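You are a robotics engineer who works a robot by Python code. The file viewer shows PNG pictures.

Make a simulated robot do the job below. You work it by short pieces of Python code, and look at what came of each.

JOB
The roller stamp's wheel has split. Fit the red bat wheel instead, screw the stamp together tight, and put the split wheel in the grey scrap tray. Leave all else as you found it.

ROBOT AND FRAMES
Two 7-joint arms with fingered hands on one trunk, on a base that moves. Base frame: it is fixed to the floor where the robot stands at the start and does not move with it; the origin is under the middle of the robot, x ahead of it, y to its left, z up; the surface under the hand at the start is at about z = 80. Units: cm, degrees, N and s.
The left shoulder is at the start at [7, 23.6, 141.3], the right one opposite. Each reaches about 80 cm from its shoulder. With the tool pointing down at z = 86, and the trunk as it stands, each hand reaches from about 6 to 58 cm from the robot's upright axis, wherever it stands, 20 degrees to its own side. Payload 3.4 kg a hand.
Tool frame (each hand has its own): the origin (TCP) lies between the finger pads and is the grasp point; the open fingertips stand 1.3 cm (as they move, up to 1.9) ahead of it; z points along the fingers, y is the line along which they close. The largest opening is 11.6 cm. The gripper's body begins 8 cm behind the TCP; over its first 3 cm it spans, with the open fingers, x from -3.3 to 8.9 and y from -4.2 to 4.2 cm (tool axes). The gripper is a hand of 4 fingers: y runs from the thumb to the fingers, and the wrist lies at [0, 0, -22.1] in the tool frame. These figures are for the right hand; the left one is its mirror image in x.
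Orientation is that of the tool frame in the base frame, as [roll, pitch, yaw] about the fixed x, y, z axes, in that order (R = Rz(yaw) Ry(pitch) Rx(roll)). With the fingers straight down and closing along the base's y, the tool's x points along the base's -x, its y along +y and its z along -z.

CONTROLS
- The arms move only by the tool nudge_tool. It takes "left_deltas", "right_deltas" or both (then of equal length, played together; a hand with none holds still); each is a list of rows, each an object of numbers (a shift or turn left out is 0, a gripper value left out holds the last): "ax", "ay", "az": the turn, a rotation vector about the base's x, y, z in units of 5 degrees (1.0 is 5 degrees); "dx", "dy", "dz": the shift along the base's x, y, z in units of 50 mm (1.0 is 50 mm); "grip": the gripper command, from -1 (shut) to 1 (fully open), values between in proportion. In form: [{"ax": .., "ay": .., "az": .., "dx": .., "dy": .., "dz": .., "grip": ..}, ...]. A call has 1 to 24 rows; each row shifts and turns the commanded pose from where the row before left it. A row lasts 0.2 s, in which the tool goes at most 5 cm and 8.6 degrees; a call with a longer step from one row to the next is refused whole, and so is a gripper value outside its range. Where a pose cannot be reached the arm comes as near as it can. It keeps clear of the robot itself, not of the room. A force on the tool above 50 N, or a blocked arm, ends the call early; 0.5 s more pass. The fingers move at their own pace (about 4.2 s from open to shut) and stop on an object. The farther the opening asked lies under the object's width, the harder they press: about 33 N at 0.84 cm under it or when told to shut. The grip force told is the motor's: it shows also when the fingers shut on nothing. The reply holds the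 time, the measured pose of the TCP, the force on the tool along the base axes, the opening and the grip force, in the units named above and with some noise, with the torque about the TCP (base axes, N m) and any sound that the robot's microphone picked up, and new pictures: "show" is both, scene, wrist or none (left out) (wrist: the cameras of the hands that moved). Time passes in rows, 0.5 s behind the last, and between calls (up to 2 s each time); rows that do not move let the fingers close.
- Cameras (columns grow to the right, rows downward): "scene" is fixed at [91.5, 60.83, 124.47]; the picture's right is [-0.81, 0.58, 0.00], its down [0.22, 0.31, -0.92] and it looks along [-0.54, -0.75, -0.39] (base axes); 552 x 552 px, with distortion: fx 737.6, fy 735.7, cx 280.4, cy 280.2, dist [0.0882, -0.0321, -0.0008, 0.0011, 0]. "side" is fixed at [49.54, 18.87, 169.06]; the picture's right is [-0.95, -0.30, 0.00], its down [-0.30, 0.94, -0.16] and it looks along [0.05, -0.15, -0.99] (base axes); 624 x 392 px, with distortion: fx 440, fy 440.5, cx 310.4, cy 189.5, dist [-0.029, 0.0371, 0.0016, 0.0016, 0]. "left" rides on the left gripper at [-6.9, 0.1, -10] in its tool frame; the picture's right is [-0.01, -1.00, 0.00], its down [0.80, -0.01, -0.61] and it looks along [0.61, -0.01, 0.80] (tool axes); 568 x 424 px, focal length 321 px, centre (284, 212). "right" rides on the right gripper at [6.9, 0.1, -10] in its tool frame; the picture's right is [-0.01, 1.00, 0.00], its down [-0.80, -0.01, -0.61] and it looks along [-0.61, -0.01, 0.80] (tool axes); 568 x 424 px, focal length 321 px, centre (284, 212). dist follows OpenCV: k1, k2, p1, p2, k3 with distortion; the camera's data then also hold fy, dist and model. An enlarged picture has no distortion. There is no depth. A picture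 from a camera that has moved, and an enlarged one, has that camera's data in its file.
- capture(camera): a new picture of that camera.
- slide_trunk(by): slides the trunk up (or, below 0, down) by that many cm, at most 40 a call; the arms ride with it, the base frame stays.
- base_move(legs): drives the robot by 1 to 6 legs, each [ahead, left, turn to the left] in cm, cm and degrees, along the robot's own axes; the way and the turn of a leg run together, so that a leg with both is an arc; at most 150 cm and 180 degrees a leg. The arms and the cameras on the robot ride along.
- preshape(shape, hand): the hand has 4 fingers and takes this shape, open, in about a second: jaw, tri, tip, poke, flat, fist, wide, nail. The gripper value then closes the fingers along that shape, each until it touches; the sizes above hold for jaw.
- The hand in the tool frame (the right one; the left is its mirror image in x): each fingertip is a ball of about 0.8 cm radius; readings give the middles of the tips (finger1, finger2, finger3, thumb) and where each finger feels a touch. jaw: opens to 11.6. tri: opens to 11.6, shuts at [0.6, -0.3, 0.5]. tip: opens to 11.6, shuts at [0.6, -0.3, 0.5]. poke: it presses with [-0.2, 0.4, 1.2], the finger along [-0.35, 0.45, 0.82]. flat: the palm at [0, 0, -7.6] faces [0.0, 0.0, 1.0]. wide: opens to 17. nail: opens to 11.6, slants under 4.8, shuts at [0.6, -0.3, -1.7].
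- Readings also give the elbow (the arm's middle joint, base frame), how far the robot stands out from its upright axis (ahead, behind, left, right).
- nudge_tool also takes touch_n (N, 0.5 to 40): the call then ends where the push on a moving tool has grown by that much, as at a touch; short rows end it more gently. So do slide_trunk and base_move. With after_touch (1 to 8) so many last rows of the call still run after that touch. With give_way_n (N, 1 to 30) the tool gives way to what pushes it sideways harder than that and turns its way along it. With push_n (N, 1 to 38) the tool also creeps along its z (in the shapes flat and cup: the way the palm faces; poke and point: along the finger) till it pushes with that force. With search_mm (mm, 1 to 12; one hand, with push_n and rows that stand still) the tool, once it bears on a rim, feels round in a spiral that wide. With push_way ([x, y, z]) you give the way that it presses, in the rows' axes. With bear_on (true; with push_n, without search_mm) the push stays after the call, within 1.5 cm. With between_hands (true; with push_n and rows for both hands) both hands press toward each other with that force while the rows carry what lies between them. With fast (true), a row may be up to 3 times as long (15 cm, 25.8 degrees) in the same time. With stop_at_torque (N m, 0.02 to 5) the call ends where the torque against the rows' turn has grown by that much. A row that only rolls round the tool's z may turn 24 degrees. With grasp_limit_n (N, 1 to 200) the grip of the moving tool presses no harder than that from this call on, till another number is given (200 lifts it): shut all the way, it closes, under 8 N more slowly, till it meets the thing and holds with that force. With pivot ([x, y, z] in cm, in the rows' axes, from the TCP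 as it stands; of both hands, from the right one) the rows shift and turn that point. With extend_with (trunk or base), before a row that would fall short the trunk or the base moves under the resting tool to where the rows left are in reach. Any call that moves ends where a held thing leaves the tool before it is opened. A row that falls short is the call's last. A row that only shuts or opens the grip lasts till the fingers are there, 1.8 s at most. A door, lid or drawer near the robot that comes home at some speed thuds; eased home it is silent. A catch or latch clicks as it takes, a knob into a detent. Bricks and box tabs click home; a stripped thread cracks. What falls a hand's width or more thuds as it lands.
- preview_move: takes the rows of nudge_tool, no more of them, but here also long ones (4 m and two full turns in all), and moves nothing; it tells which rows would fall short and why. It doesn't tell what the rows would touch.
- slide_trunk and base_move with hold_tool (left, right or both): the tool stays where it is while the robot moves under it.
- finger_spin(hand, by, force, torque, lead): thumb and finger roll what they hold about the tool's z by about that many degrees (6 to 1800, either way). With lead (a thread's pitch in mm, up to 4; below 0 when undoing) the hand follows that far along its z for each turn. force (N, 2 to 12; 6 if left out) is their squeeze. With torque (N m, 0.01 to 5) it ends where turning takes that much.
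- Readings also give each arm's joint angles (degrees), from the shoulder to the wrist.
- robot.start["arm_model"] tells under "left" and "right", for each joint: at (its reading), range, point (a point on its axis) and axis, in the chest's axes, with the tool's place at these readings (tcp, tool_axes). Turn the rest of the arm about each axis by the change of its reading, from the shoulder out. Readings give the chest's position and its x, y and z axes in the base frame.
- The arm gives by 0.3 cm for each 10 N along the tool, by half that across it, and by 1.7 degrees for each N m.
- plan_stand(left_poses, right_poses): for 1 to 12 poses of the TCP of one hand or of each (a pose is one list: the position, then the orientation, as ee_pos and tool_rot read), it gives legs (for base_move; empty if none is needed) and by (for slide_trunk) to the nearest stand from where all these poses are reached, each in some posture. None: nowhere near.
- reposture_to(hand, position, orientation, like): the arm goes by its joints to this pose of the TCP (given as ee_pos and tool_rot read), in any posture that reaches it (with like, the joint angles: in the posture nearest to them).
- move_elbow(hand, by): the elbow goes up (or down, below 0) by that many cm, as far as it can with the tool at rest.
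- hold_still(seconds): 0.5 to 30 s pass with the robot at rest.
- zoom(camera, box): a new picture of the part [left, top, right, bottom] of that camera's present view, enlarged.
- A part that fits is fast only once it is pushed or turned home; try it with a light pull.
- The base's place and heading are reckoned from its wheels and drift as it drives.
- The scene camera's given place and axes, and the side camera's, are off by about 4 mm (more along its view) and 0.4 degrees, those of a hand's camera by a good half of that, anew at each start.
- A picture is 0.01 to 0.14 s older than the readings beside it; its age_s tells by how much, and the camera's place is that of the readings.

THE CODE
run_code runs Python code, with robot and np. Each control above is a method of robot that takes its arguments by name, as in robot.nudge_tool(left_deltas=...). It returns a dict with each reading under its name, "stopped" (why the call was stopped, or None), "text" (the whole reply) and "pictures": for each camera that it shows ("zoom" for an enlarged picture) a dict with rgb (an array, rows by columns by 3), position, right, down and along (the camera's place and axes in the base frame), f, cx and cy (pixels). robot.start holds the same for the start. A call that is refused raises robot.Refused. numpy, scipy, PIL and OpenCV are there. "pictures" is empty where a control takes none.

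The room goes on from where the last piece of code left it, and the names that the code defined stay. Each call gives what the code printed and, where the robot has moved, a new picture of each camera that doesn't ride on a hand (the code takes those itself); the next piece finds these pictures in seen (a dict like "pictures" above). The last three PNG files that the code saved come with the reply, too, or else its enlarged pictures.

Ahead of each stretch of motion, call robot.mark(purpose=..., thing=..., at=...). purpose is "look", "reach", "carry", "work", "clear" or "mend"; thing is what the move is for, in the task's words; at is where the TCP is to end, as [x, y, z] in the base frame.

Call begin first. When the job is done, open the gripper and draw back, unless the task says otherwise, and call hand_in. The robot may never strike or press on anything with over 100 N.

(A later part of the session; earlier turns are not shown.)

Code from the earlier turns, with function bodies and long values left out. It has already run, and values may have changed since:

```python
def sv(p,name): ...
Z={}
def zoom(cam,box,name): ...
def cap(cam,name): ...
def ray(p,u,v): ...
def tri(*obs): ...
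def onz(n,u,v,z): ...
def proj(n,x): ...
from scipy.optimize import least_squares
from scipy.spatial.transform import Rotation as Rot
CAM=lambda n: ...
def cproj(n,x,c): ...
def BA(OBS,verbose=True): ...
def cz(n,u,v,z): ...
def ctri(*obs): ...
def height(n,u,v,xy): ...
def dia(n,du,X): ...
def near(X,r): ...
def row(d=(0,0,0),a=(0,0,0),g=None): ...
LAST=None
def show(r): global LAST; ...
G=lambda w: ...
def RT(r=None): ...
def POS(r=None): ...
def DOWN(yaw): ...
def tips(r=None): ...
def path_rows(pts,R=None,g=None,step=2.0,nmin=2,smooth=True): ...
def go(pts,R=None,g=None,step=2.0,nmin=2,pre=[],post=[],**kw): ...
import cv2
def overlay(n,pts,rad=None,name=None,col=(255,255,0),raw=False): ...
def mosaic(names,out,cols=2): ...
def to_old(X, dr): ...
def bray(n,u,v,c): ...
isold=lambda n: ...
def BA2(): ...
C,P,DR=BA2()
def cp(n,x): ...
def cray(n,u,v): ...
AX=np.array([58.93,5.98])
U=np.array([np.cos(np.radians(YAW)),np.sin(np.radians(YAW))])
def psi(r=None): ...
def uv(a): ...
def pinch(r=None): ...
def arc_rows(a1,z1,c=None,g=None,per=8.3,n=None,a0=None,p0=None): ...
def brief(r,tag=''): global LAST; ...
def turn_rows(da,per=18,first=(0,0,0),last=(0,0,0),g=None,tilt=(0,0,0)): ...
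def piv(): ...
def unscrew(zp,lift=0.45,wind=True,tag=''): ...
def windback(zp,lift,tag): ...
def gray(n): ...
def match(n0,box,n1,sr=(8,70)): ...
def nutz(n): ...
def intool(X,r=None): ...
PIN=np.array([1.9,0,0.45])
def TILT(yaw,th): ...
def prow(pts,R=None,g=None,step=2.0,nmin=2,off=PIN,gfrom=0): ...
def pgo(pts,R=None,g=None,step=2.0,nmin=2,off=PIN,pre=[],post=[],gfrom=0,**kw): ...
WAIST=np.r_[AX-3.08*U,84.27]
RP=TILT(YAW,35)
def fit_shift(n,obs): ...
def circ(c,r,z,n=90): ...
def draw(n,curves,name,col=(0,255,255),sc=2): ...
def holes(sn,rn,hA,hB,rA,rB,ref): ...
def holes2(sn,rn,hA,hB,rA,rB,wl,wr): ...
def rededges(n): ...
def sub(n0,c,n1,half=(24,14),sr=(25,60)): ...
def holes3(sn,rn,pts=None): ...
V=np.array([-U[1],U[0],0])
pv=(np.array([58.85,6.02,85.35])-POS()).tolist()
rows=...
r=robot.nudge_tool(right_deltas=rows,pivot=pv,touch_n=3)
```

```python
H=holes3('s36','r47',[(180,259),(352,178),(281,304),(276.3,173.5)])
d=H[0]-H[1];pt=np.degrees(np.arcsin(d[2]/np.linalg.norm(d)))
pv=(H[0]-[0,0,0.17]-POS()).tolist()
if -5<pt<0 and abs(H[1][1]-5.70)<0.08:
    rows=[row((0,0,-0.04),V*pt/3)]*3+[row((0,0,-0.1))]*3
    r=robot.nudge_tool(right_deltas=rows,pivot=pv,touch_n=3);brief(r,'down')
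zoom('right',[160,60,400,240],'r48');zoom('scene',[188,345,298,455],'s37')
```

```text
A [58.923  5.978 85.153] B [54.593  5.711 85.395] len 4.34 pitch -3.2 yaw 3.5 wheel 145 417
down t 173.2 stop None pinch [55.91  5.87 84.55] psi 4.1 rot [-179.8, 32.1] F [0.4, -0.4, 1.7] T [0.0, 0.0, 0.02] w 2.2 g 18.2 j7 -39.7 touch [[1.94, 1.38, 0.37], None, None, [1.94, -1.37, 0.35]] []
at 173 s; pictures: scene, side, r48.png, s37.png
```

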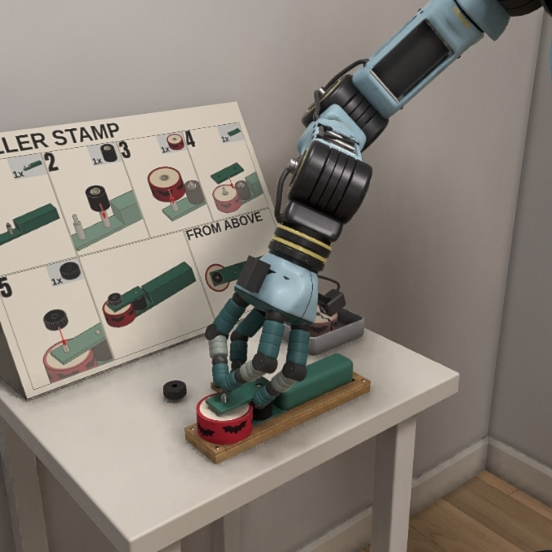

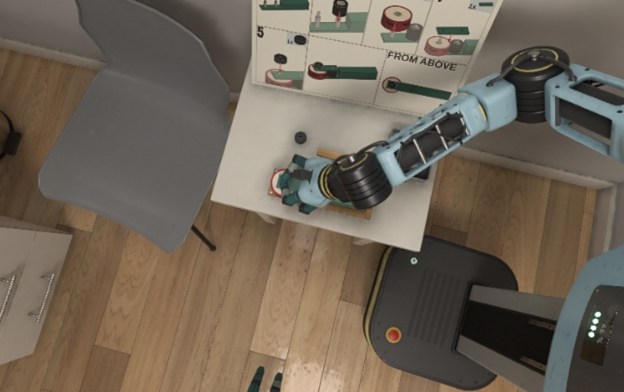

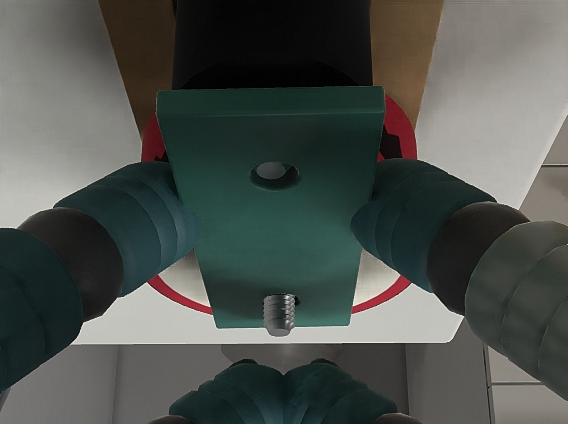

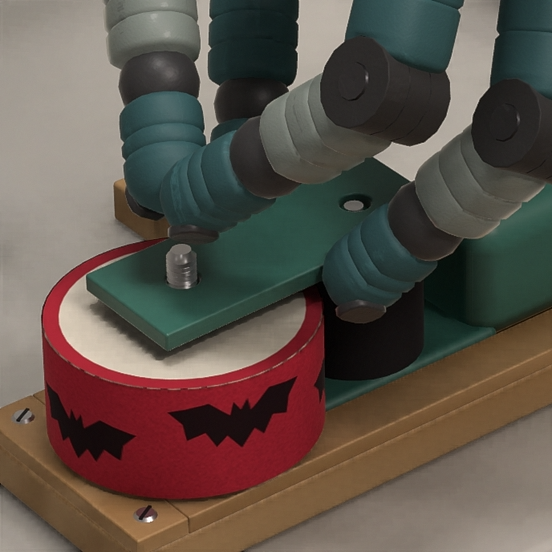

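```python
r=robot.nudge_tool(right_deltas=[row((0,-0.04,-0.1))]+[row((0,0,-0.1))]*5,touch_n=3);brief(r,'seat')
robot.mark(purpose='clear',thing='cover plate of the roller stamp',at=(POS()+[0,0,3]).tolist())
r=robot.nudge_tool(right_deltas=[row(g=G(3.8))]);brief(r,'open')
zoom('scene',[188,345,298,455],'s38')
zoom('scene',[155,320,255,420],'s39');print(match('s27',(40,325,180,450),'s39',(30,30)))
NG=np.array([59.06,-4.48,81.0])
robot.mark(purpose='reach',thing='nut of the roller stamp',at=(NG-DOWN(59).apply(PIN)).tolist())
p=pinch()
r=pgo([p+[0,0,3.4],NG+[-0.5,2,5.8],NG+[0,0,3.0],NG+[0,0,1.5]],DOWN(59),None,step=1.4)
zoom('right',[190,60,370,195],'r49');zoom('scene',[188,360,288,460],'s40')
print(cp('r49',[59.06,-4.48,81.38]))
```

```text
seat t 175.2 stop stopped in row 6 (right hand): the force on the tool changed by as much as was asked; the commanded pose now lies on the row's line, as far along as the tool got pinch [55.97  5.89 84.09] psi 4.1 rot [-179.8, 32.1] F [-0.9, -0.3, 0.4] T [0.01, 0.0, -0.02] w 2.2 g 18.0 j7 -39.8 touch [[1.88, 1.37, 0.4], None, None, [1.89, -1.38, 0.41]] []
open t 176.6 stop None pinch [56.02  5.87 84.05] psi 4.0 rot [-179.7, 32.0] F [0.3, 0.2, 0.0] T [0.01, -0.02, -0.02] w 3.81 g 0.1 j7 -39.8 touch None []
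(0, 0, 0.99)
go t 180.4 stop None pinch [59.   -4.63 82.56] psi 59.2 rot [179.6, 0.5] F [-0.4, 0.6, -0.1] T [0.04, -0.02, -0.02] w 3.82 g 0.2 j7 -123.6 touch None []
  tcp [59.97, -3.0, 83.03] joints [54.2, 29.1, -61.3, 60.6, 59.2, -82.2, -123.6] elbow [31.64, -14.02, 110.73]
[274.96367147 249.87518424]
at 180 s; pictures: scene, side, s39.png, r49.png, s40.png
```

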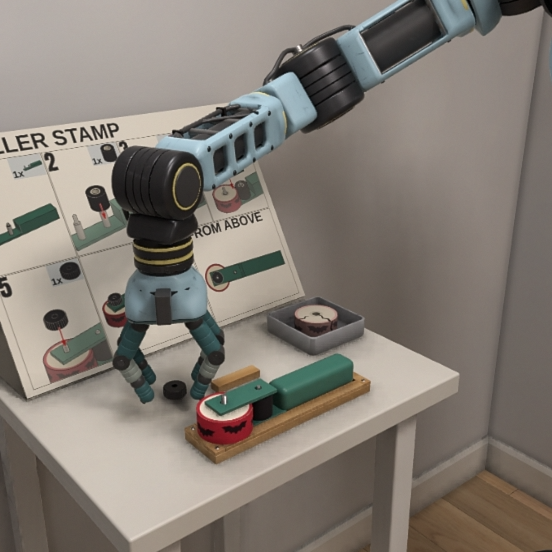

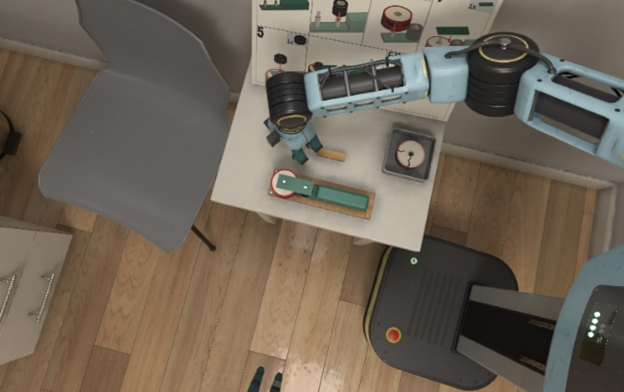

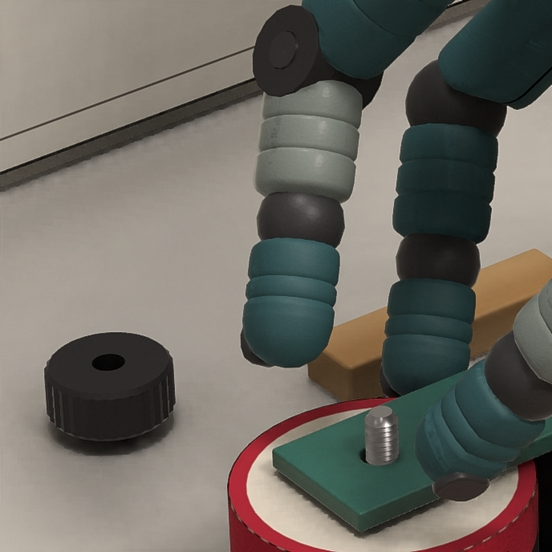

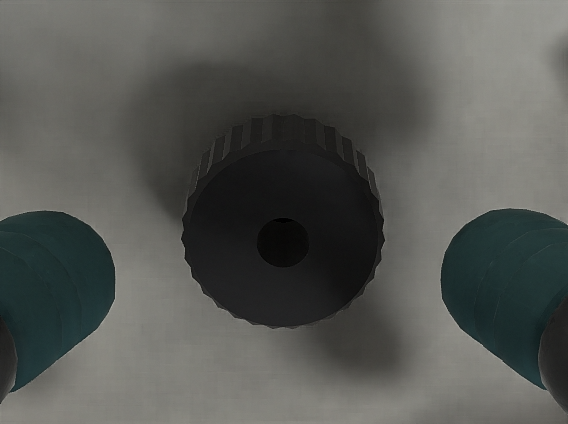

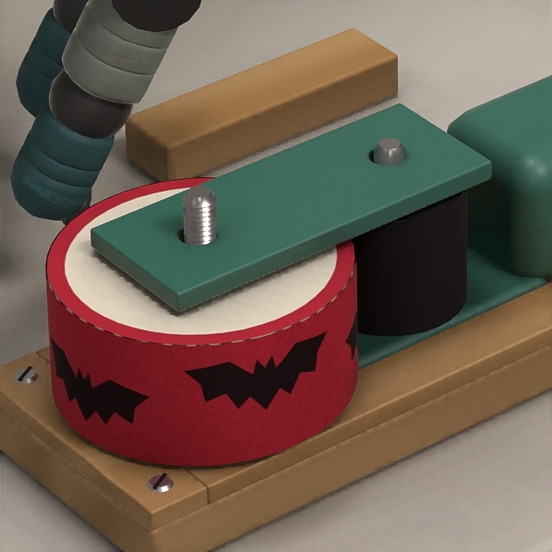

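```python
def picpose(n):
    p=Z[n];A=np.array([p['right'],p['down'],p['along']]).T;p0=Z['r7'];A0=np.array([p0['right'],p0['down'],p0['along']]).T
    At=np.array([[-0.0099,1,0.001],[-0.7955,-0.0075,-0.606],[-0.606,-0.0068,0.7955]]).T
    R=Rot.from_matrix(A@np.linalg.inv(At));return p['position']-R.apply([6.9,0.1,-10]),R
pp,RR=picpose('r49');print(pp.round(2),POS(),RR.as_euler('xyz',degrees=True).round(1))
X=cz('r49',283,243,81.38);print(X)
d=np.r_[X[:2],81.0]-(pp+RR.apply(PIN));d2=NG-pinch();print(d.round(2),d2.round(2))
d=0.65*d+0.35*d2
r=pgo([pinch()+d],DOWN(59),G(3.3),step=0.6,nmin=4)
zoom('right',[190,80,370,215],'r50')
r=robot.nudge_tool(right_deltas=[row(g=G(1.2)),row()],grasp_limit_n=12);brief(r,'grip');print(r['right_fingertips'])
zoom('right',[190,80,370,215],'r51');zoom('scene',[125,335,225,435],'s41')
```

```text
[59.97 -3.03 83.08] [59.97 -3.   83.03] [ 179.7    0.4 -120.8]
[58.92 -4.51 81.38]
[-0.08  0.15 -1.62] [ 0.06  0.15 -1.56]
go t 181.6 stop None pinch [59.   -4.28 80.95] psi 59.1 rot [180.0, -0.2] F [0.2, 0.3, 0.5] T [-0.01, 0.01, -0.01] w 3.17 g 0.1 j7 -123.9 touch None []
  tcp [59.98, -2.65, 81.39] joints [53.4, 27.6, -62.0, 58.1, 58.1, -80.3, -123.9] elbow [31.69, -13.32, 110.6]
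grip t 182.9 stop None pinch [59.   -4.28 80.95] psi 58.9 rot [-180.0, -0.1] F [0.2, 0.5, 0.0] T [0.05, 0.03, 0.01] w 1.98 g 11.4 j7 -123.8 touch [[1.91, 1.21, 0.48], None, None, [1.79, -1.38, 0.39]] []
[[1.84, 1.67, 0.32], [-1.9, 0.49, 0.1], [-1.87, -0.75, 0.03], [1.9, -1.85, 0.4]]
at 183 s; pictures: scene, side, r50.png, r51.png, s41.png
```

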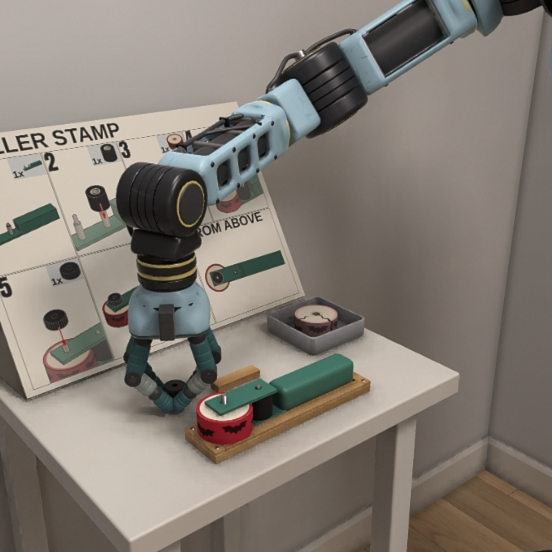

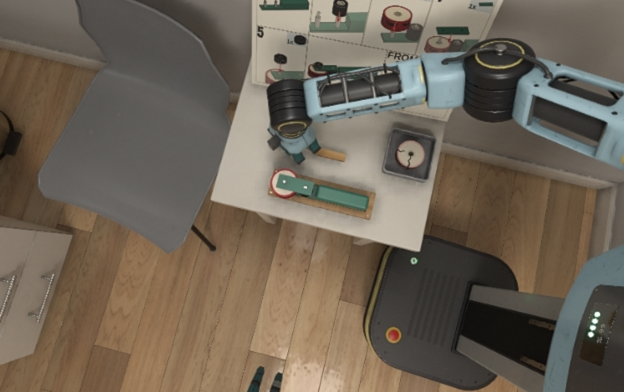

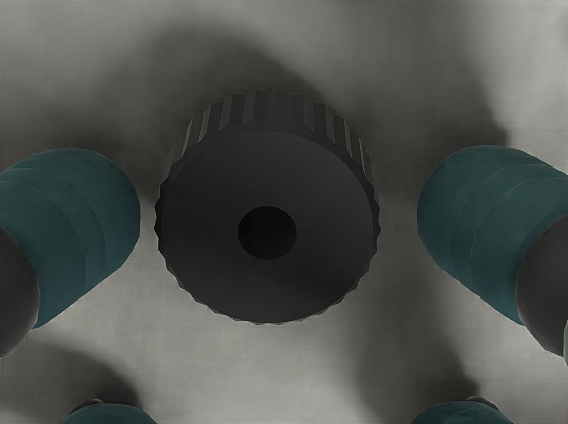

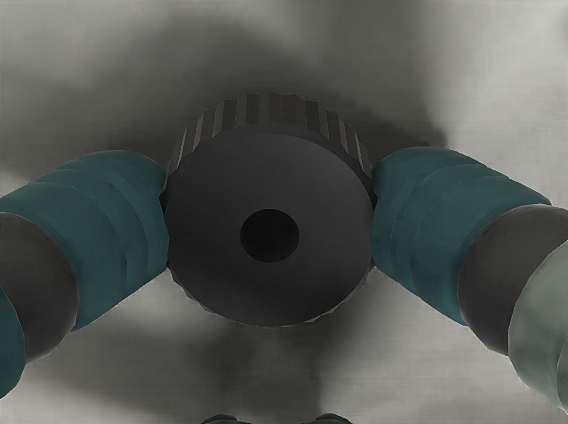

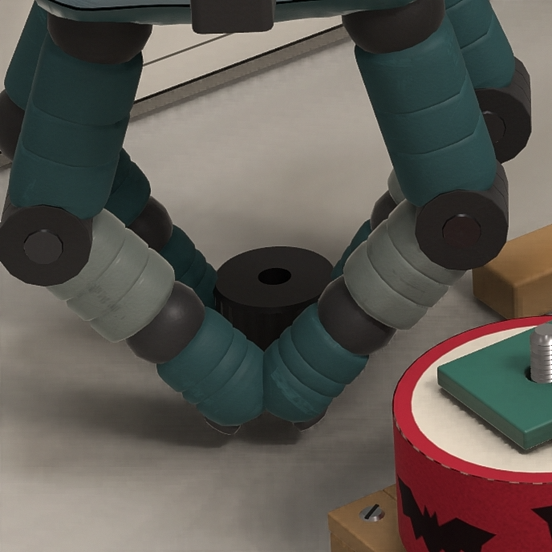

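```python
Xn,e=ctri(('s41',274,276),('r51',269.5,235.5));print(Xn,e,'in tool',intool(Xn))
STUD=np.array([58.91,6.01,85.41])
robot.mark(purpose='carry',thing='nut of the roller stamp',at=np.r_[STUD[:2]+1.9*uv(59),86.3].tolist())
offn=np.array([1.95,-0.08,0.45]);p=POS()+RT().apply(offn)
r=pgo([p+[0,0,4.5],np.r_[STUD[:2]-[0,5],87.5],np.r_[STUD[:2],87.5],np.r_[STUD[:2],86.62]],DOWN(59),None,step=1.5,off=offn)
zoom('right',[190,80,370,215],'r52');zoom('scene',[175,345,275,445],'s42');zoom('right',[160,30,400,210],'r53')
```

```text
[58.92 -4.42 81.45] [0.14, 0.14] in tool [ 2.06 -0.01 -0.05]
go t 186.2 stop None pinch [58.79  6.09 86.57] psi 58.9 rot [-179.9, -0.2] F [-0.2, -0.2, -0.6] T [0.02, 0.0, 0.02] w 1.92 g 12.0 j7 -111.6 touch [[1.95, 1.17, 0.4], None, None, [1.71, -1.39, 0.4]] []
  tcp [59.77, 7.72, 87.01] joints [58.2, 18.1, -62.6, 62.7, 55.9, -89.3, -111.6] elbow [33.75, -8.65, 111.23]
at 186 s; pictures: scene, side, r52.png, s42.png, r53.png
```

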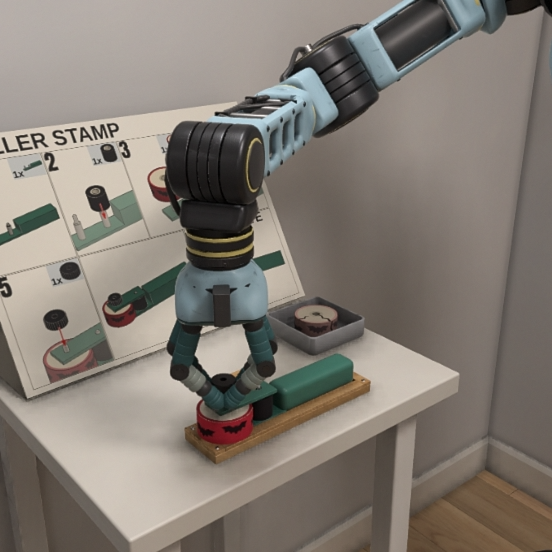

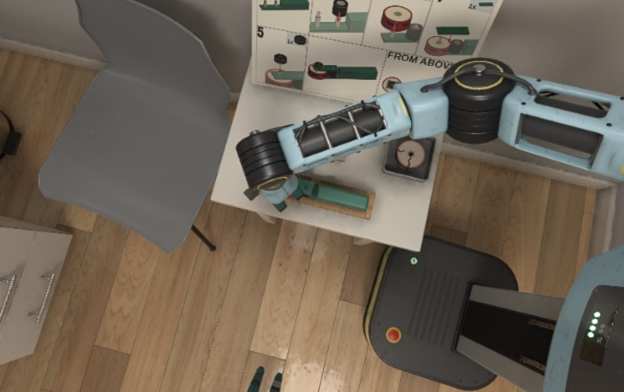

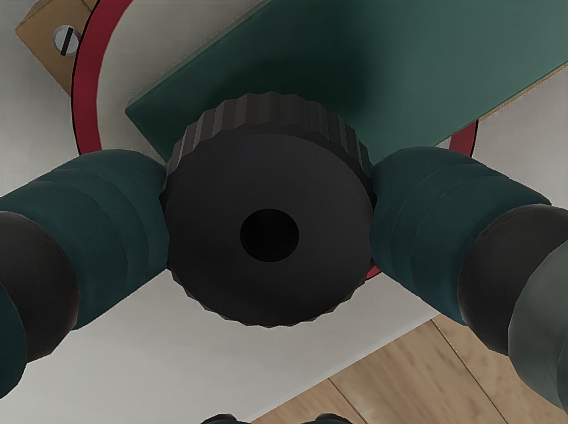

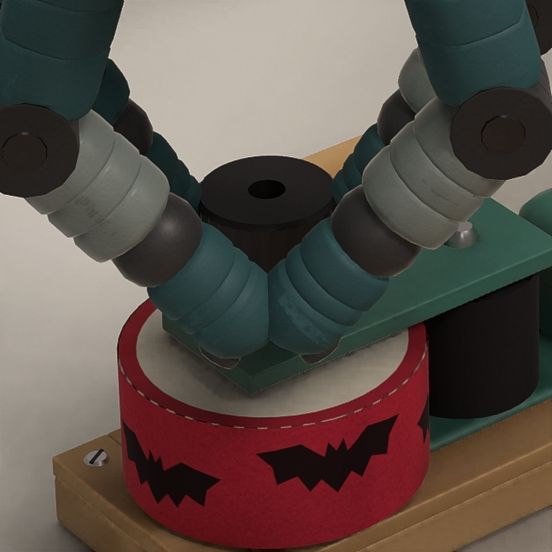

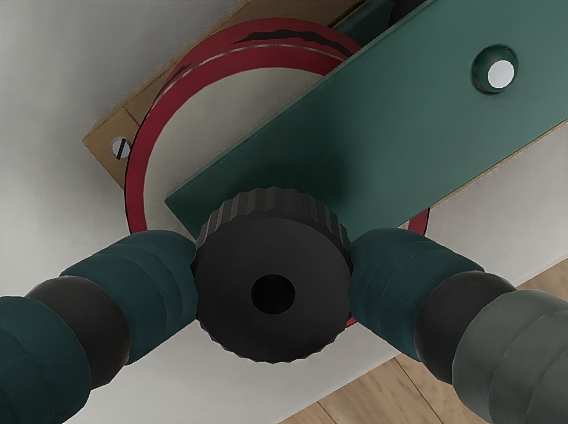

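```python
sh0=np.array([-0.02,0.03,0])
def fitcam(n,pts,rim):
    def f(d):
        r=[(cp(n,np.array(X)-d)-[u,v]) for X,u,v in pts]
        for (u,v) in rim:
            o,dd=cray(n,u,v);o=o+d;x=o+dd*(84.0-o[2])/dd[2];r.append([(np.linalg.norm(x[:2]-STUD[:2])-2.815)*55])
        r.append(d/0.1)
        return np.concatenate(r)
    s=least_squares(f,np.zeros(3));print('cam shift',s.x.round(2),s.fun.round(1));return s.x
sh=fitcam('r53',[(P['sc2'],121,148),(P['pin2']+sh0,501,74),(P['pA'],165,202)],[(125,200),(282,44),(431,215),(350,327),(170,88)])
def tri2(a,b,sh):
    o1,d1=cray(*a);o2,d2=cray(*b);o2=o2+sh;M1=np.eye(3)-np.outer(d1,d1);M2=np.eye(3)-np.outer(d2,d2)
    x=np.linalg.solve(M1+M2,M1@o1+M2@o2);return x.round(3),np.linalg.norm(M1@(x-o1)).round(3)
Xn,e=tri2(('s42',266,189),('r53',273.3,294),sh);print(Xn,e)
print('stud in scene',cz('s40',199,190,85.41),'axis at nut height',cp('s42',np.r_[STUD[:2],Xn[2]]), cp('s40',STUD))
```

```text
cam shift [ 0.09  0.08 -0.02] [-0.   0.3  0.9  1.6  1.  -0.9 -0.3 -0.   1.   0.1 -1.2  0.9  0.8 -0.2]
[58.966  6.035 87.185] 0.003
stud in scene [58.91  6.   85.41] axis at nut height [268.09829136 187.31694814] [199.3794329  190.17702218]
at 186 s; pictures: none, as the robot has not moved
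```

```python
r=robot.nudge_tool(right_deltas=[row((-0.05,-0.03,-0.12))]+[row((0,0,-0.11))]*9,touch_n=3);brief(r,'down')
zoom('right',[190,80,370,215],'r54');zoom('scene',[175,345,275,445],'s43');zoom('right',[160,30,400,210],'r55')
m=sub('s42',(266,189),'s43',(26,14),(20,70));print(m,height('s43',*m[0],STUD))
```

```text
down t 188.9 stop stopped in row 10 (right hand): the force on the tool changed by as much as was asked; the commanded pose now lies on the row's line, as far along as the tool got pinch [58.82  6.07 85.73] psi 59.1 rot [-179.9, -0.3] F [0.5, -0.3, -0.1] T [0.02, 0.02, 0.01] w 1.9 g 12.4 j7 -111.9 touch [[1.86, 1.03, 0.51], None, None, [1.86, -1.4, 0.41]] []
((269.4, 230.3), 0.98) 86.3
at 189 s; pictures: scene, side, r54.png, s43.png, r55.png
```

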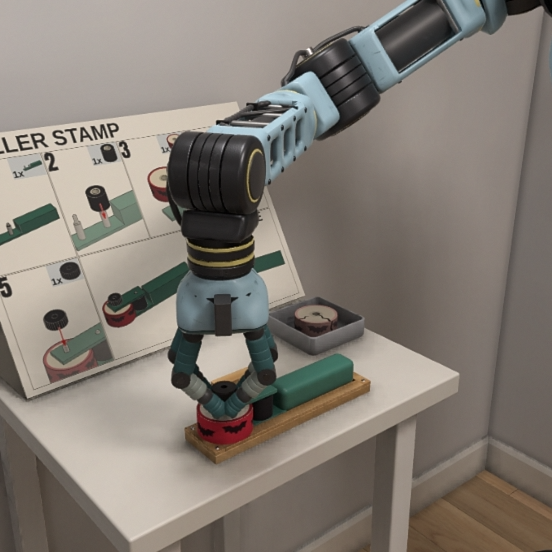

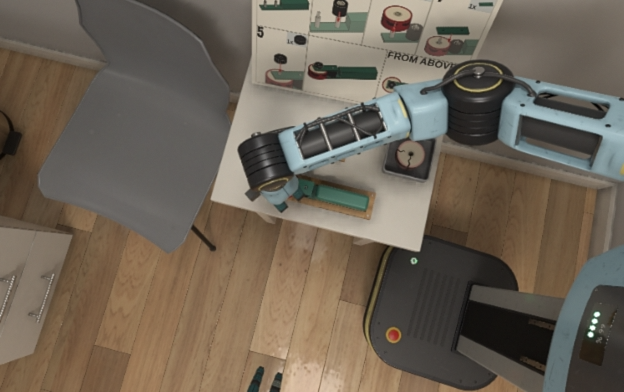

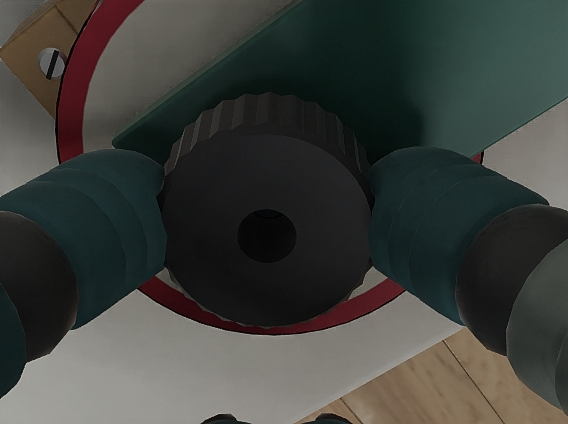

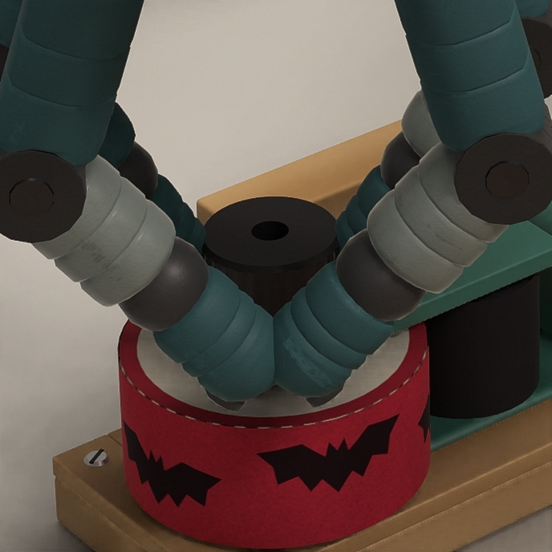

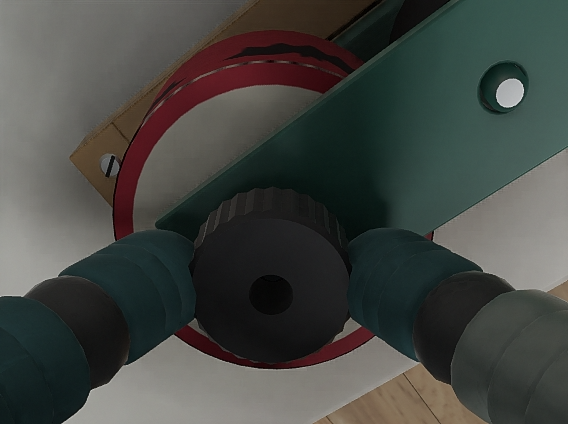

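```python
AX=STUD[:2].copy()
def screw_rows(da,dz,per=12.5,first=(0,0,0)):
    s=np.sign(da);m=abs(da)-12;n=int(np.ceil(m/per));k=dz/abs(da)
    return [row(np.array(first)+[0,0,6*k],(0,0,6*s))]+[row((0,0,k*m/n),(0,0,s*m/n)) for i in range(n)]+[row((0,0,6*k),(0,0,6*s))]
def pivt(r=None):
    r=r or LAST;t=r['right_touch'];c=(np.array(t[0])+np.array(t[3]))/2
    v=RT().apply([1.9+0.5*(c[0]-1.9),0.7*c[1],0]);return [float(v[0]),float(v[1]),0.0]
robot.mark(purpose='work',thing='nut of the roller stamp',at=np.r_[AX+1.9*uv(-226),86.1].tolist())
r=robot.nudge_tool(right_deltas=screw_rows(-226-psi(),-0.08,first=(0.02,-0.02,-0.06)),pivot=pivt(),fast=True,stop_at_torque=0.18);brief(r,'screw');show(r)
zoom('right',[190,80,370,215],'rC1');zoom('scene',[175,345,275,445],'sC1')
def nutz2(n):
    d=match('s10',(280,228,332,312),n);w=match('s42',(440,300,545,420),n,(8,20))
    z=height(n,268+d[0],246+d[1],AX);print(n,'nut shift',d,'stamp shift',w,'nut top z',z);return z
zn=nutz2('sC1')
```

```text
screw t 194.2 stop None pinch [58.81  5.87 85.76] psi -226.0 rot [179.9, -0.2] F [0.5, -0.5, 1.2] T [-0.01, -0.01, 0.07] w 1.89 g 12.2 j7 152.4 touch [[1.87, 1.11, 0.42], None, None, [1.84, -1.36, 0.37]] []
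time: 194.2
right_ee_pos: [57.49, 7.24, 86.2]
right_tool_rot: [179.9, -0.2, -46.0]
right_contact_force: [0.5, -0.5, 1.2]
right_wrist_torque: [-0.01, -0.01, 0.07]
right_width: 1.89
right_grip_force: 12.2
right_shape: tip
right_fingertips: [[1.84, 1.67, 0.32], [-1.9, 0.49, 0.1], [-1.87, -0.75, 0.03], [1.9, -1.85, 0.4]]
right_touch: [[1.87, 1.11, 0.42], -, -, [1.84, -1.36, 0.37]]
right_joint angles: [34.4, -2.2, -16.0, 71.2, 7.2, -104.7, 152.4]
right_elbow: [28.18, -0.94, 103.31]
right joints allow a turn about the tool's z of: [30.0, -350.0]
chest position: [3.87, 20.91, 124.28]
sC1 nut shift (1, -14, 0.88) stamp shift (-1, -1, 0.74) nut top z 86.26
at 194 s; pictures: scene, side, rC1.png, sC1.png
```

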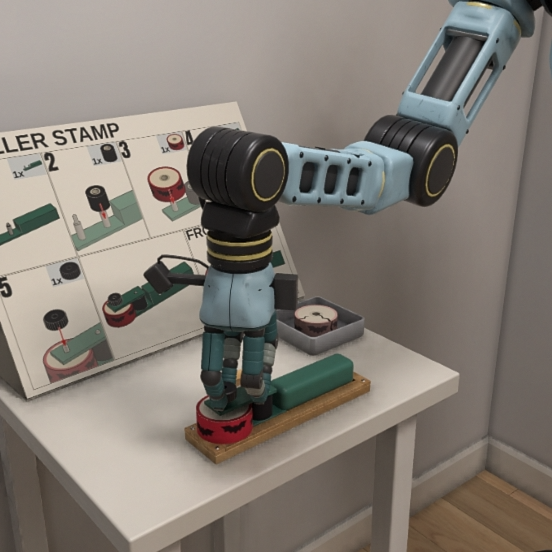

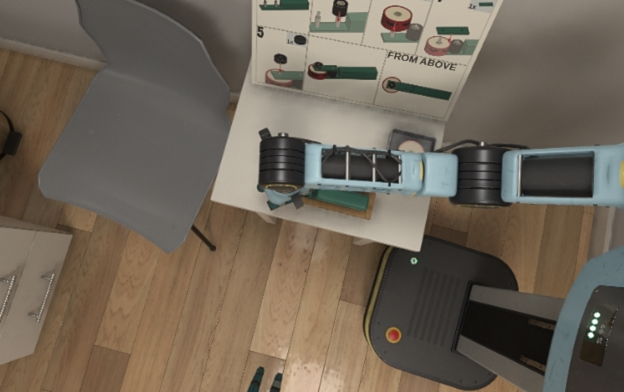

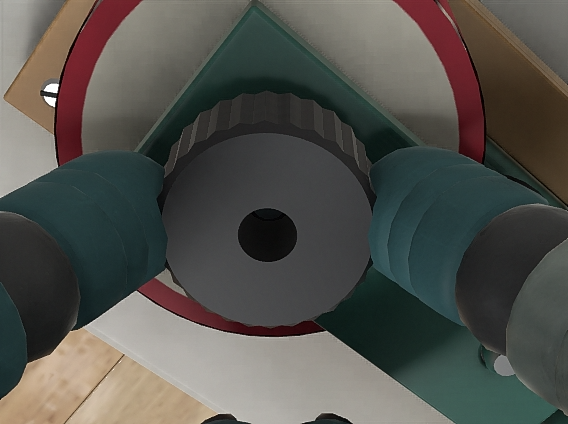

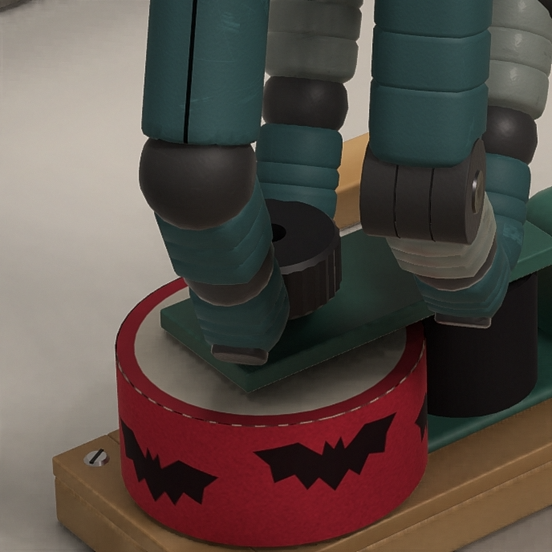

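```python
def wind_fwd(zp,a1=104):
    r=robot.nudge_tool(right_deltas=[row(g=G(3.6))]);brief(r,'open')
    lift=max(0,85.9-zp);c=np.r_[AX,zp]-pinch()
    r=robot.nudge_tool(right_deltas=turn_rows(a1-psi(),18,first=(c[0]*.5,c[1]*.5,c[2]+lift),last=(0,0,-lift)),pivot=piv(),fast=True);brief(r,'back')
    return not r['stopped']
def screw(tag,a1=-226):
    r=robot.nudge_tool(right_deltas=[row(g=G(1.2))],grasp_limit_n=12);brief(r,'grip')
    c=np.r_[AX,0]-pinch()
    r=robot.nudge_tool(right_deltas=screw_rows(a1-psi(),-0.09*(psi()-a1)/330,14.6,first=(c[0]*.4,c[1]*.4,-0.1)),pivot=piv(),fast=True,stop_at_torque=0.18);brief(r,'screw')
    zoom('right',[190,80,370,215],'rC'+tag);zoom('scene',[175,345,275,445],'sC'+tag)
    return not r['stopped']
for k in (2,3,4):
    if not wind_fwd(zn-0.5):break
    ok=screw(str(k));z2=nutz2('sC%d'%k);ok=ok and 0.04<zn-z2<0.15;zn=z2
    if not ok:break
```

```text
open t 195.5 stop None pinch [58.76  5.89 85.73] psi -225.9 rot [179.9, -0.2] F [-0.7, 0.4, -0.6] T [0.01, 0.0, -0.01] w 3.55 g 0.1 j7 152.4 touch None []
back t 200.1 stop None pinch [58.94  5.91 85.75] psi 104.0 rot [179.9, -0.2] F [-0.8, 0.6, -0.1] T [0.02, -0.01, 0.03] w 3.63 g 0.1 j7 -153.0 touch None []
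grip t 201.5 stop None pinch [58.95  5.95 85.73] psi 103.9 rot [179.8, -0.2] F [0.9, -0.4, -0.1] T [0.0, 0.02, -0.01] w 1.92 g 11.9 j7 -152.9 touch [[2.0, 1.14, 0.42], None, None, [1.83, -1.33, 0.36]] []
screw t 206.9 stop None pinch [58.94  5.9  85.53] psi -226.2 rot [-180.0, 0.0] F [0.4, 1.1, 0.3] T [0.0, 0.03, 0.08] w 1.83 g 12.0 j7 153.5 touch [[1.91, 1.21, 0.5], None, None, [1.78, -1.25, 0.42]] []
sC2 nut shift (3, -10, 0.86) stamp shift (-1, -1, 0.73) nut top z 86.18
open t 208.2 stop None pinch [58.91  5.95 85.56] psi -226.0 rot [180.0, 0.0] F [-0.3, 0.9, 0.7] T [-0.04, 0.0, 0.04] w 3.56 g 0.1 j7 153.3 touch None []
back t 212.8 stop None pinch [58.86  5.9  85.78] psi 103.9 rot [-179.9, 0.1] F [0.7, -0.3, 0.2] T [0.01, 0.05, -0.01] w 3.62 g 0.1 j7 -152.8 touch None []
grip t 213.9 stop None pinch [58.82  5.97 85.71] psi 103.8 rot [179.9, 0.0] F [0.5, 0.3, -0.2] T [0.02, 0.02, -0.02] w 2.06 g 5.4 j7 -152.8 touch [[2.02, 1.2, 0.39], None, None, [1.69, -1.4, 0.39]] []
screw t 219.3 stop None pinch [58.89  6.11 85.6 ] psi -226.1 rot [-179.9, 0.0] F [0.9, 0.3, 0.1] T [-0.02, -0.02, 0.02] w 2.08 g 4.9 j7 153.3 touch [[1.88, 1.21, 0.41], None, None, [1.79, -1.3, 0.42]] []
sC3 nut shift (4, -7, 0.86) stamp shift (1, -3, 0.65) nut top z 86.12
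open t 220.3 stop None pinch [58.94  6.1  85.62] psi -226.0 rot [-179.9, 0.0] F [-0.7, 0.6, 0.7] T [0.04, 0.05, 0.02] w 3.5 g 0.0 j7 153.2 touch None []
back t 224.9 stop None pinch [58.94  5.82 85.62] psi 104.0 rot [179.9, -0.2] F [-1.0, -0.8, -0.1] T [-0.01, -0.01, -0.02] w 3.54 g 0.1 j7 -153.1 touch None []
grip t 226.3 stop None pinch [58.95  5.82 85.63] psi 103.9 rot [179.9, -0.2] F [0.3, -0.7, -0.3] T [0.01, 0.01, -0.02] w 1.9 g 12.4 j7 -153.0 touch [[1.77, 1.22, 0.43], None, None, [1.81, -1.27, 0.41]] []
screw t 231.7 stop None pinch [58.92  5.84 85.48] psi -226.3 rot [-179.8, -0.2] F [1.9, -0.4, 0.4] T [0.0, 0.01, 0.03] w 1.78 g 11.3 j7 154.1 touch [[1.88, 1.25, 0.45], None, None, [1.88, -1.36, 0.38]] []
sC4 nut shift (3, 3, 0.83) stamp shift (0, 0, 0.67) nut top z 85.91
at 232 s; pictures: scene, side, sC3.png, rC4.png, sC4.png
```

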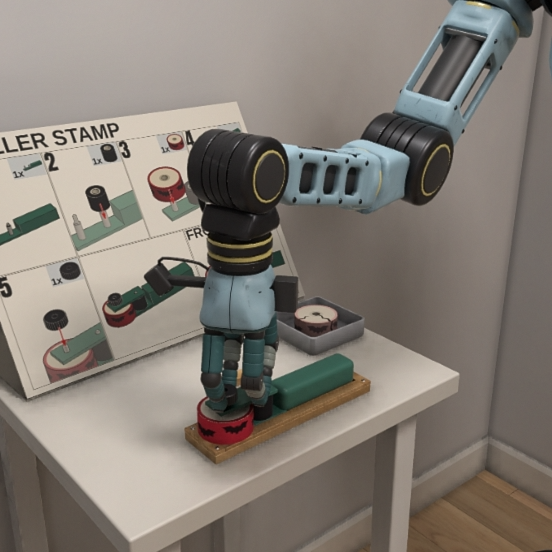

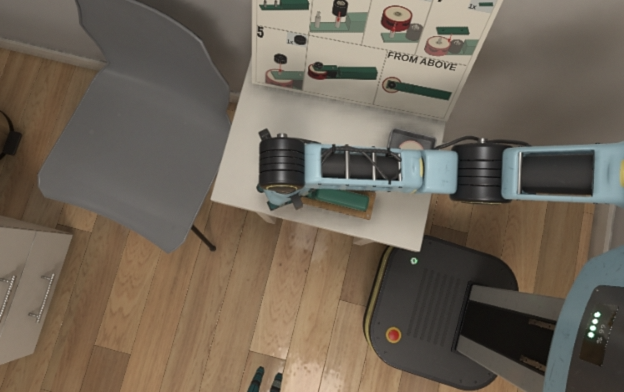

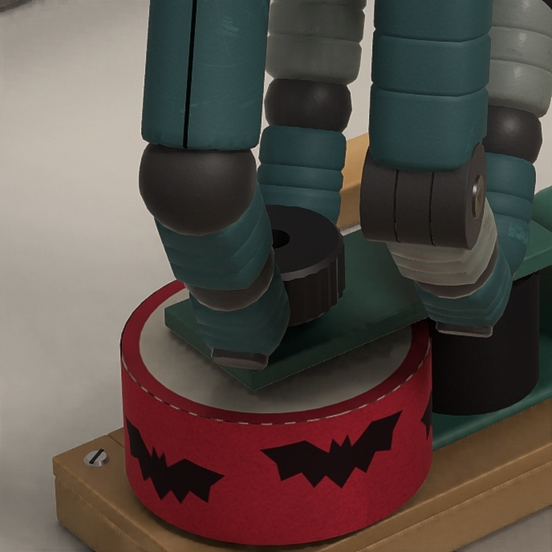

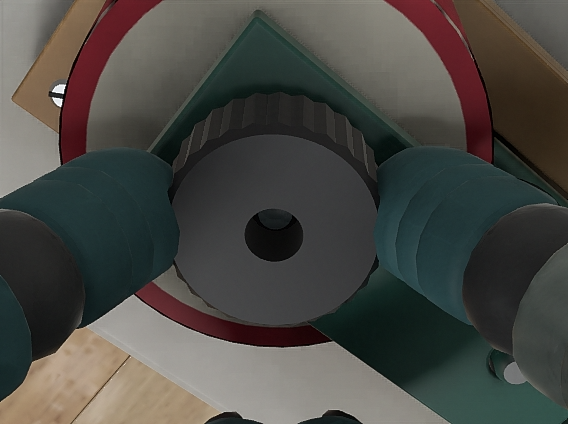

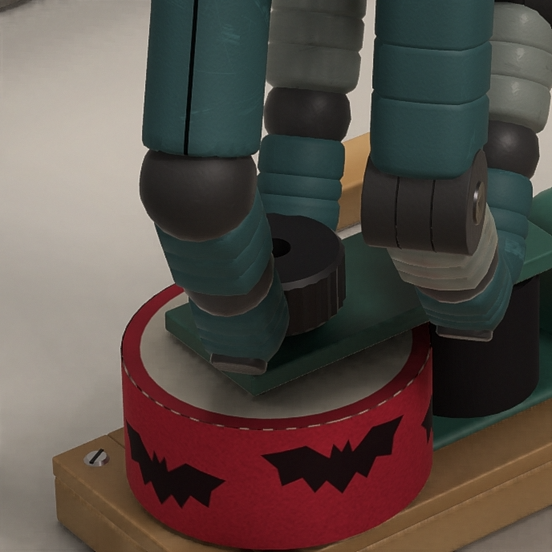

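```python
wind_fwd(85.45)
r=robot.nudge_tool(right_deltas=[row(g=G(0.6)),row(),row(),row()],grasp_limit_n=26);brief(r,'grip');print(r['right_fingertips'],r.get('right_mean force'))
zoom('right',[190,80,370,215],'r56')
c=np.r_[AX,0]-pinch()
robot.mark(purpose='work',thing='nut of the roller stamp',at=np.r_[AX+1.9*uv(-80),85.85].tolist())
r=robot.nudge_tool(right_deltas=screw_rows(-185,-0.05,8.0,first=(c[0]*.4,c[1]*.4,-0.1)),pivot=piv(),stop_at_torque=0.15);brief(r,'snug')
def axt(r=None):
    r=r or LAST;v=np.array(piv())/100;F=np.array(r['right_contact_force']);return round(r['right_wrist_torque'][2]-np.cross(v,F)[2],3)
print('torque about the nut',axt())
zoom('right',[190,80,370,215],'r57');zoom('scene',[175,345,275,445],'s44')
```

```text
open t 233.2 stop None pinch [58.89  5.88 85.51] psi -226.0 rot [-179.9, 0.1] F [0.8, -0.2, 0.3] T [-0.02, 0.02, 0.01] w 3.56 g 0.1 j7 153.8 touch None []
back t 237.7 stop None pinch [59.05  5.95 85.4 ] psi 103.9 rot [179.8, -0.3] F [0.3, -0.3, 0.3] T [-0.02, 0.01, 0.03] w 3.59 g 0.1 j7 -152.6 touch None []
grip t 239.1 stop None pinch [59.05  5.93 85.37] psi 103.5 rot [179.9, -0.2] F [0.7, 0.7, 0.0] T [0.04, 0.08, -0.05] w 1.97 g 26.2 j7 -152.5 touch [[1.9, 1.41, 0.5], None, None, [1.67, -1.19, 0.37]] []
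[[1.86, 1.81, 0.41], [-1.98, 0.48, -0.05], [-1.91, -0.52, -0.02], [1.86, -1.76, 0.4]] [0.1, -0.12, 0.51]
snug t 243.5 stop stopped in row 20 (right hand): the torque grew by the amount asked; the commanded pose is now the measured one pinch [58.79  6.11 85.3 ] psi -37.2 rot [-179.9, -0.4] F [-4.3, 0.3, -0.3] T [0.0, 0.01, 0.0] w 1.82 g 26.0 j7 -22.6 touch [[1.67, 1.19, 0.38], None, None, [1.79, -1.21, 0.42]] []
torque about the nut -0.045
at 244 s; pictures: scene, side, r56.png, r57.png, s44.png
```

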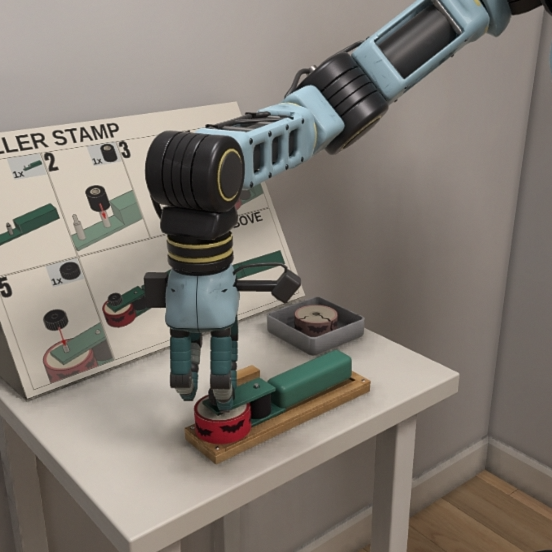

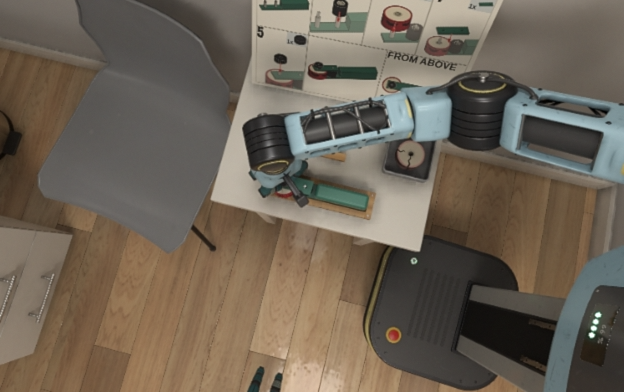

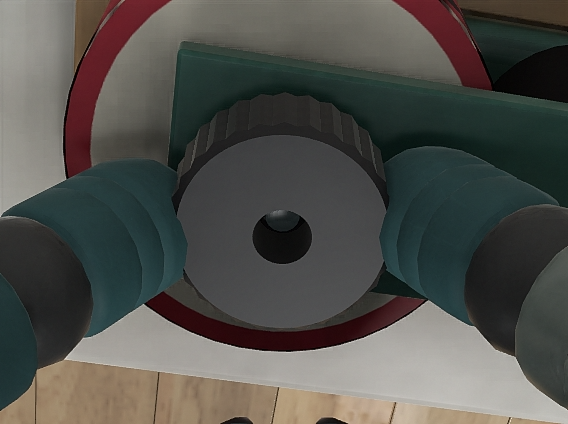

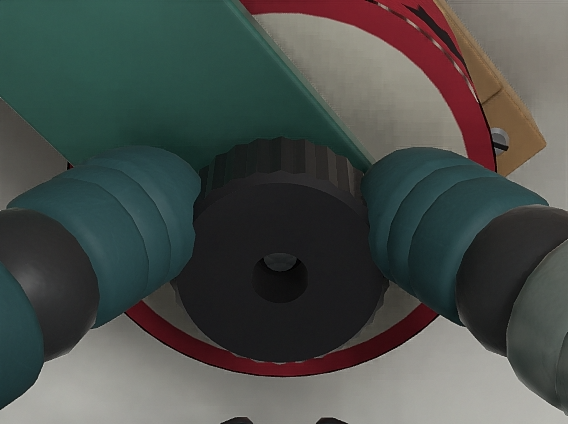

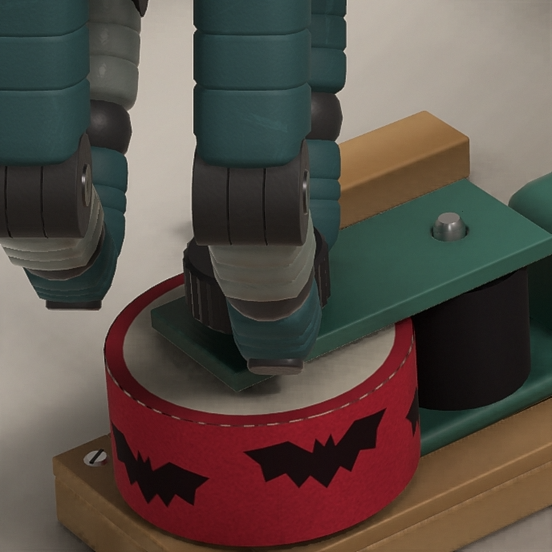

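```python
print(LAST['right_fingertips'])
robot.mark(purpose='mend',thing='nut of the roller stamp',at=np.r_[AX+1.9*uv(-37),85.9].tolist())
r=robot.nudge_tool(right_deltas=[row(),row()],grasp_limit_n=6);brief(r,'ease')
r=robot.nudge_tool(right_deltas=[row(g=G(3.4))]);brief(r,'open')
zoom('right',[190,80,370,215],'r58');zoom('scene',[175,345,275,445],'s45');zoom('scene',[175,280,385,490],'s46')
print(match('b',(400,190,520,300),'s46',(15,30)))
```

```text
[[1.91, 1.58, 0.38], [-1.98, 0.48, -0.05], [-1.91, -0.52, -0.02], [1.95, -1.59, 0.37]]
ease t 244.6 stop None pinch [58.78  6.09 85.32] psi -36.7 rot [-179.8, -0.4] F [-2.3, 0.0, 0.7] T [-0.02, 0.1, 0.0] w 1.73 g 6.2 j7 -23.0 touch [[1.69, 1.23, 0.41], None, None, [1.67, -1.28, 0.57]] []
open t 246.0 stop None pinch [58.83  6.23 85.37] psi -36.6 rot [-179.9, -0.4] F [1.1, -0.5, 0.3] T [-0.01, -0.02, 0.0] w 3.44 g 0.0 j7 -23.1 touch None []
(-1, 0, 0.99)
at 246 s; pictures: scene, side, r58.png, s45.png, s46.png
```

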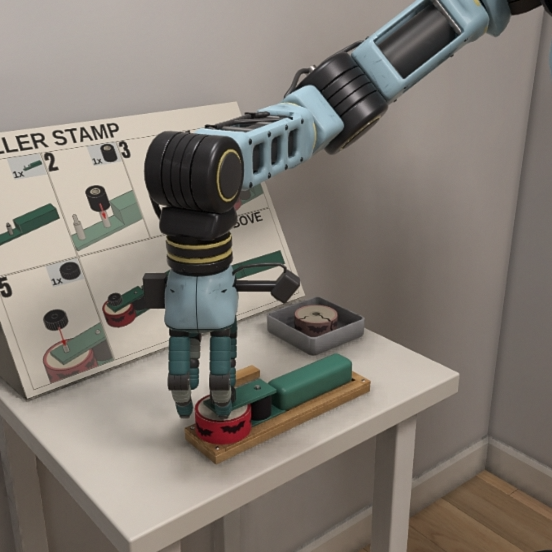

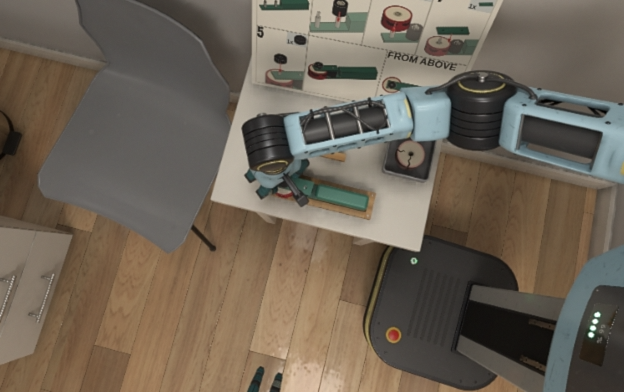

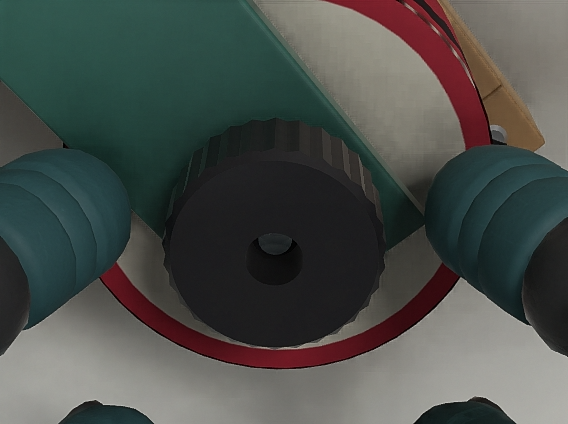

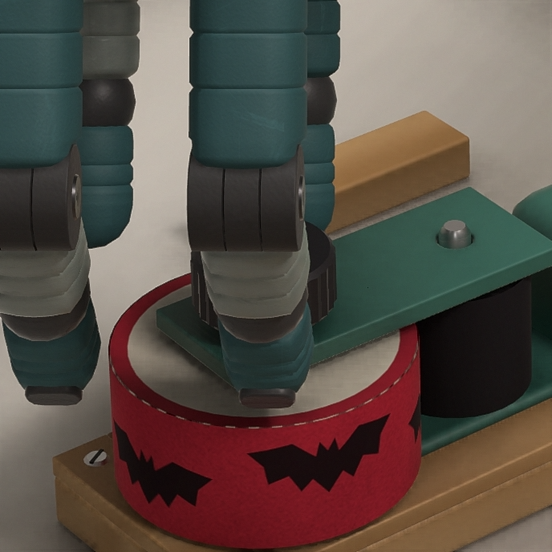

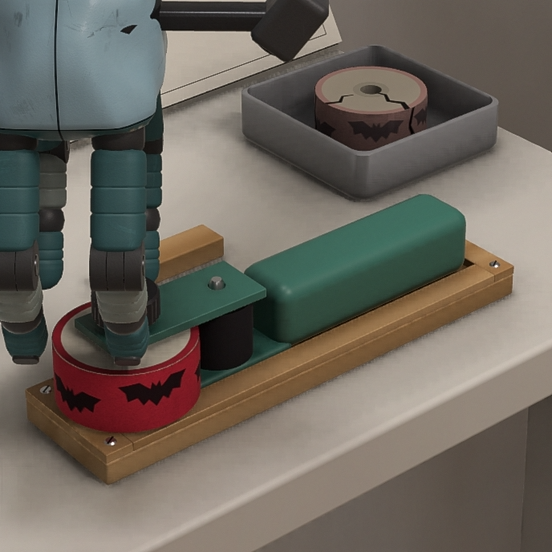

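```python
def nut_off(n,u,v,z=85.92):
    pp,RR=picpose(n);X=cz(n,u,v,z);return X,RR.inv().apply(X-pp).round(2),RR
X,t,RR=nut_off('r58',274.5,259);print(X,t)
for n,u,v in [('r16',283.5,233),('r21',276,222),('r56',282,237)]:print(n,nut_off(n,u,v,85.95)[1])
print('stud depth now',height('r58',274.5,259,X)-height('r58',275,240,X),'at start',height('r15',270.5,234,cz('r15',270.5,234,85.92))-height('r15',271,215,cz('r15',270.5,234,85.92)))
d=RR.apply([t[0]-1.92,t[1],0]);d[2]=85.45-pinch()[2];print(d)
r=robot.nudge_tool(right_deltas=[row(d/2),row(d/2)]);brief(r,'centre')
zoom('right',[190,80,370,215],'r59')
```

```text
[58.98  5.85 85.92] [1.59 0.05 0.02]
r16 [ 1.95  0.15 -0.03]
r21 [ 2.08  0.08 -0.01]
r56 [ 1.92  0.14 -0.06]
stud depth now 0.46999999999999886 at start 0.47999999999998977
[ 0.29464349 -0.15678624  0.07672395]
centre t 246.8 stop None pinch [59.03  6.   85.48] psi -36.5 rot [-179.9, -0.4] F [-1.1, -0.2, 0.4] T [0.02, -0.02, -0.01] w 3.4 g 0.1 j7 -23.8 touch None []
at 247 s; pictures: scene, side, r59.png
```

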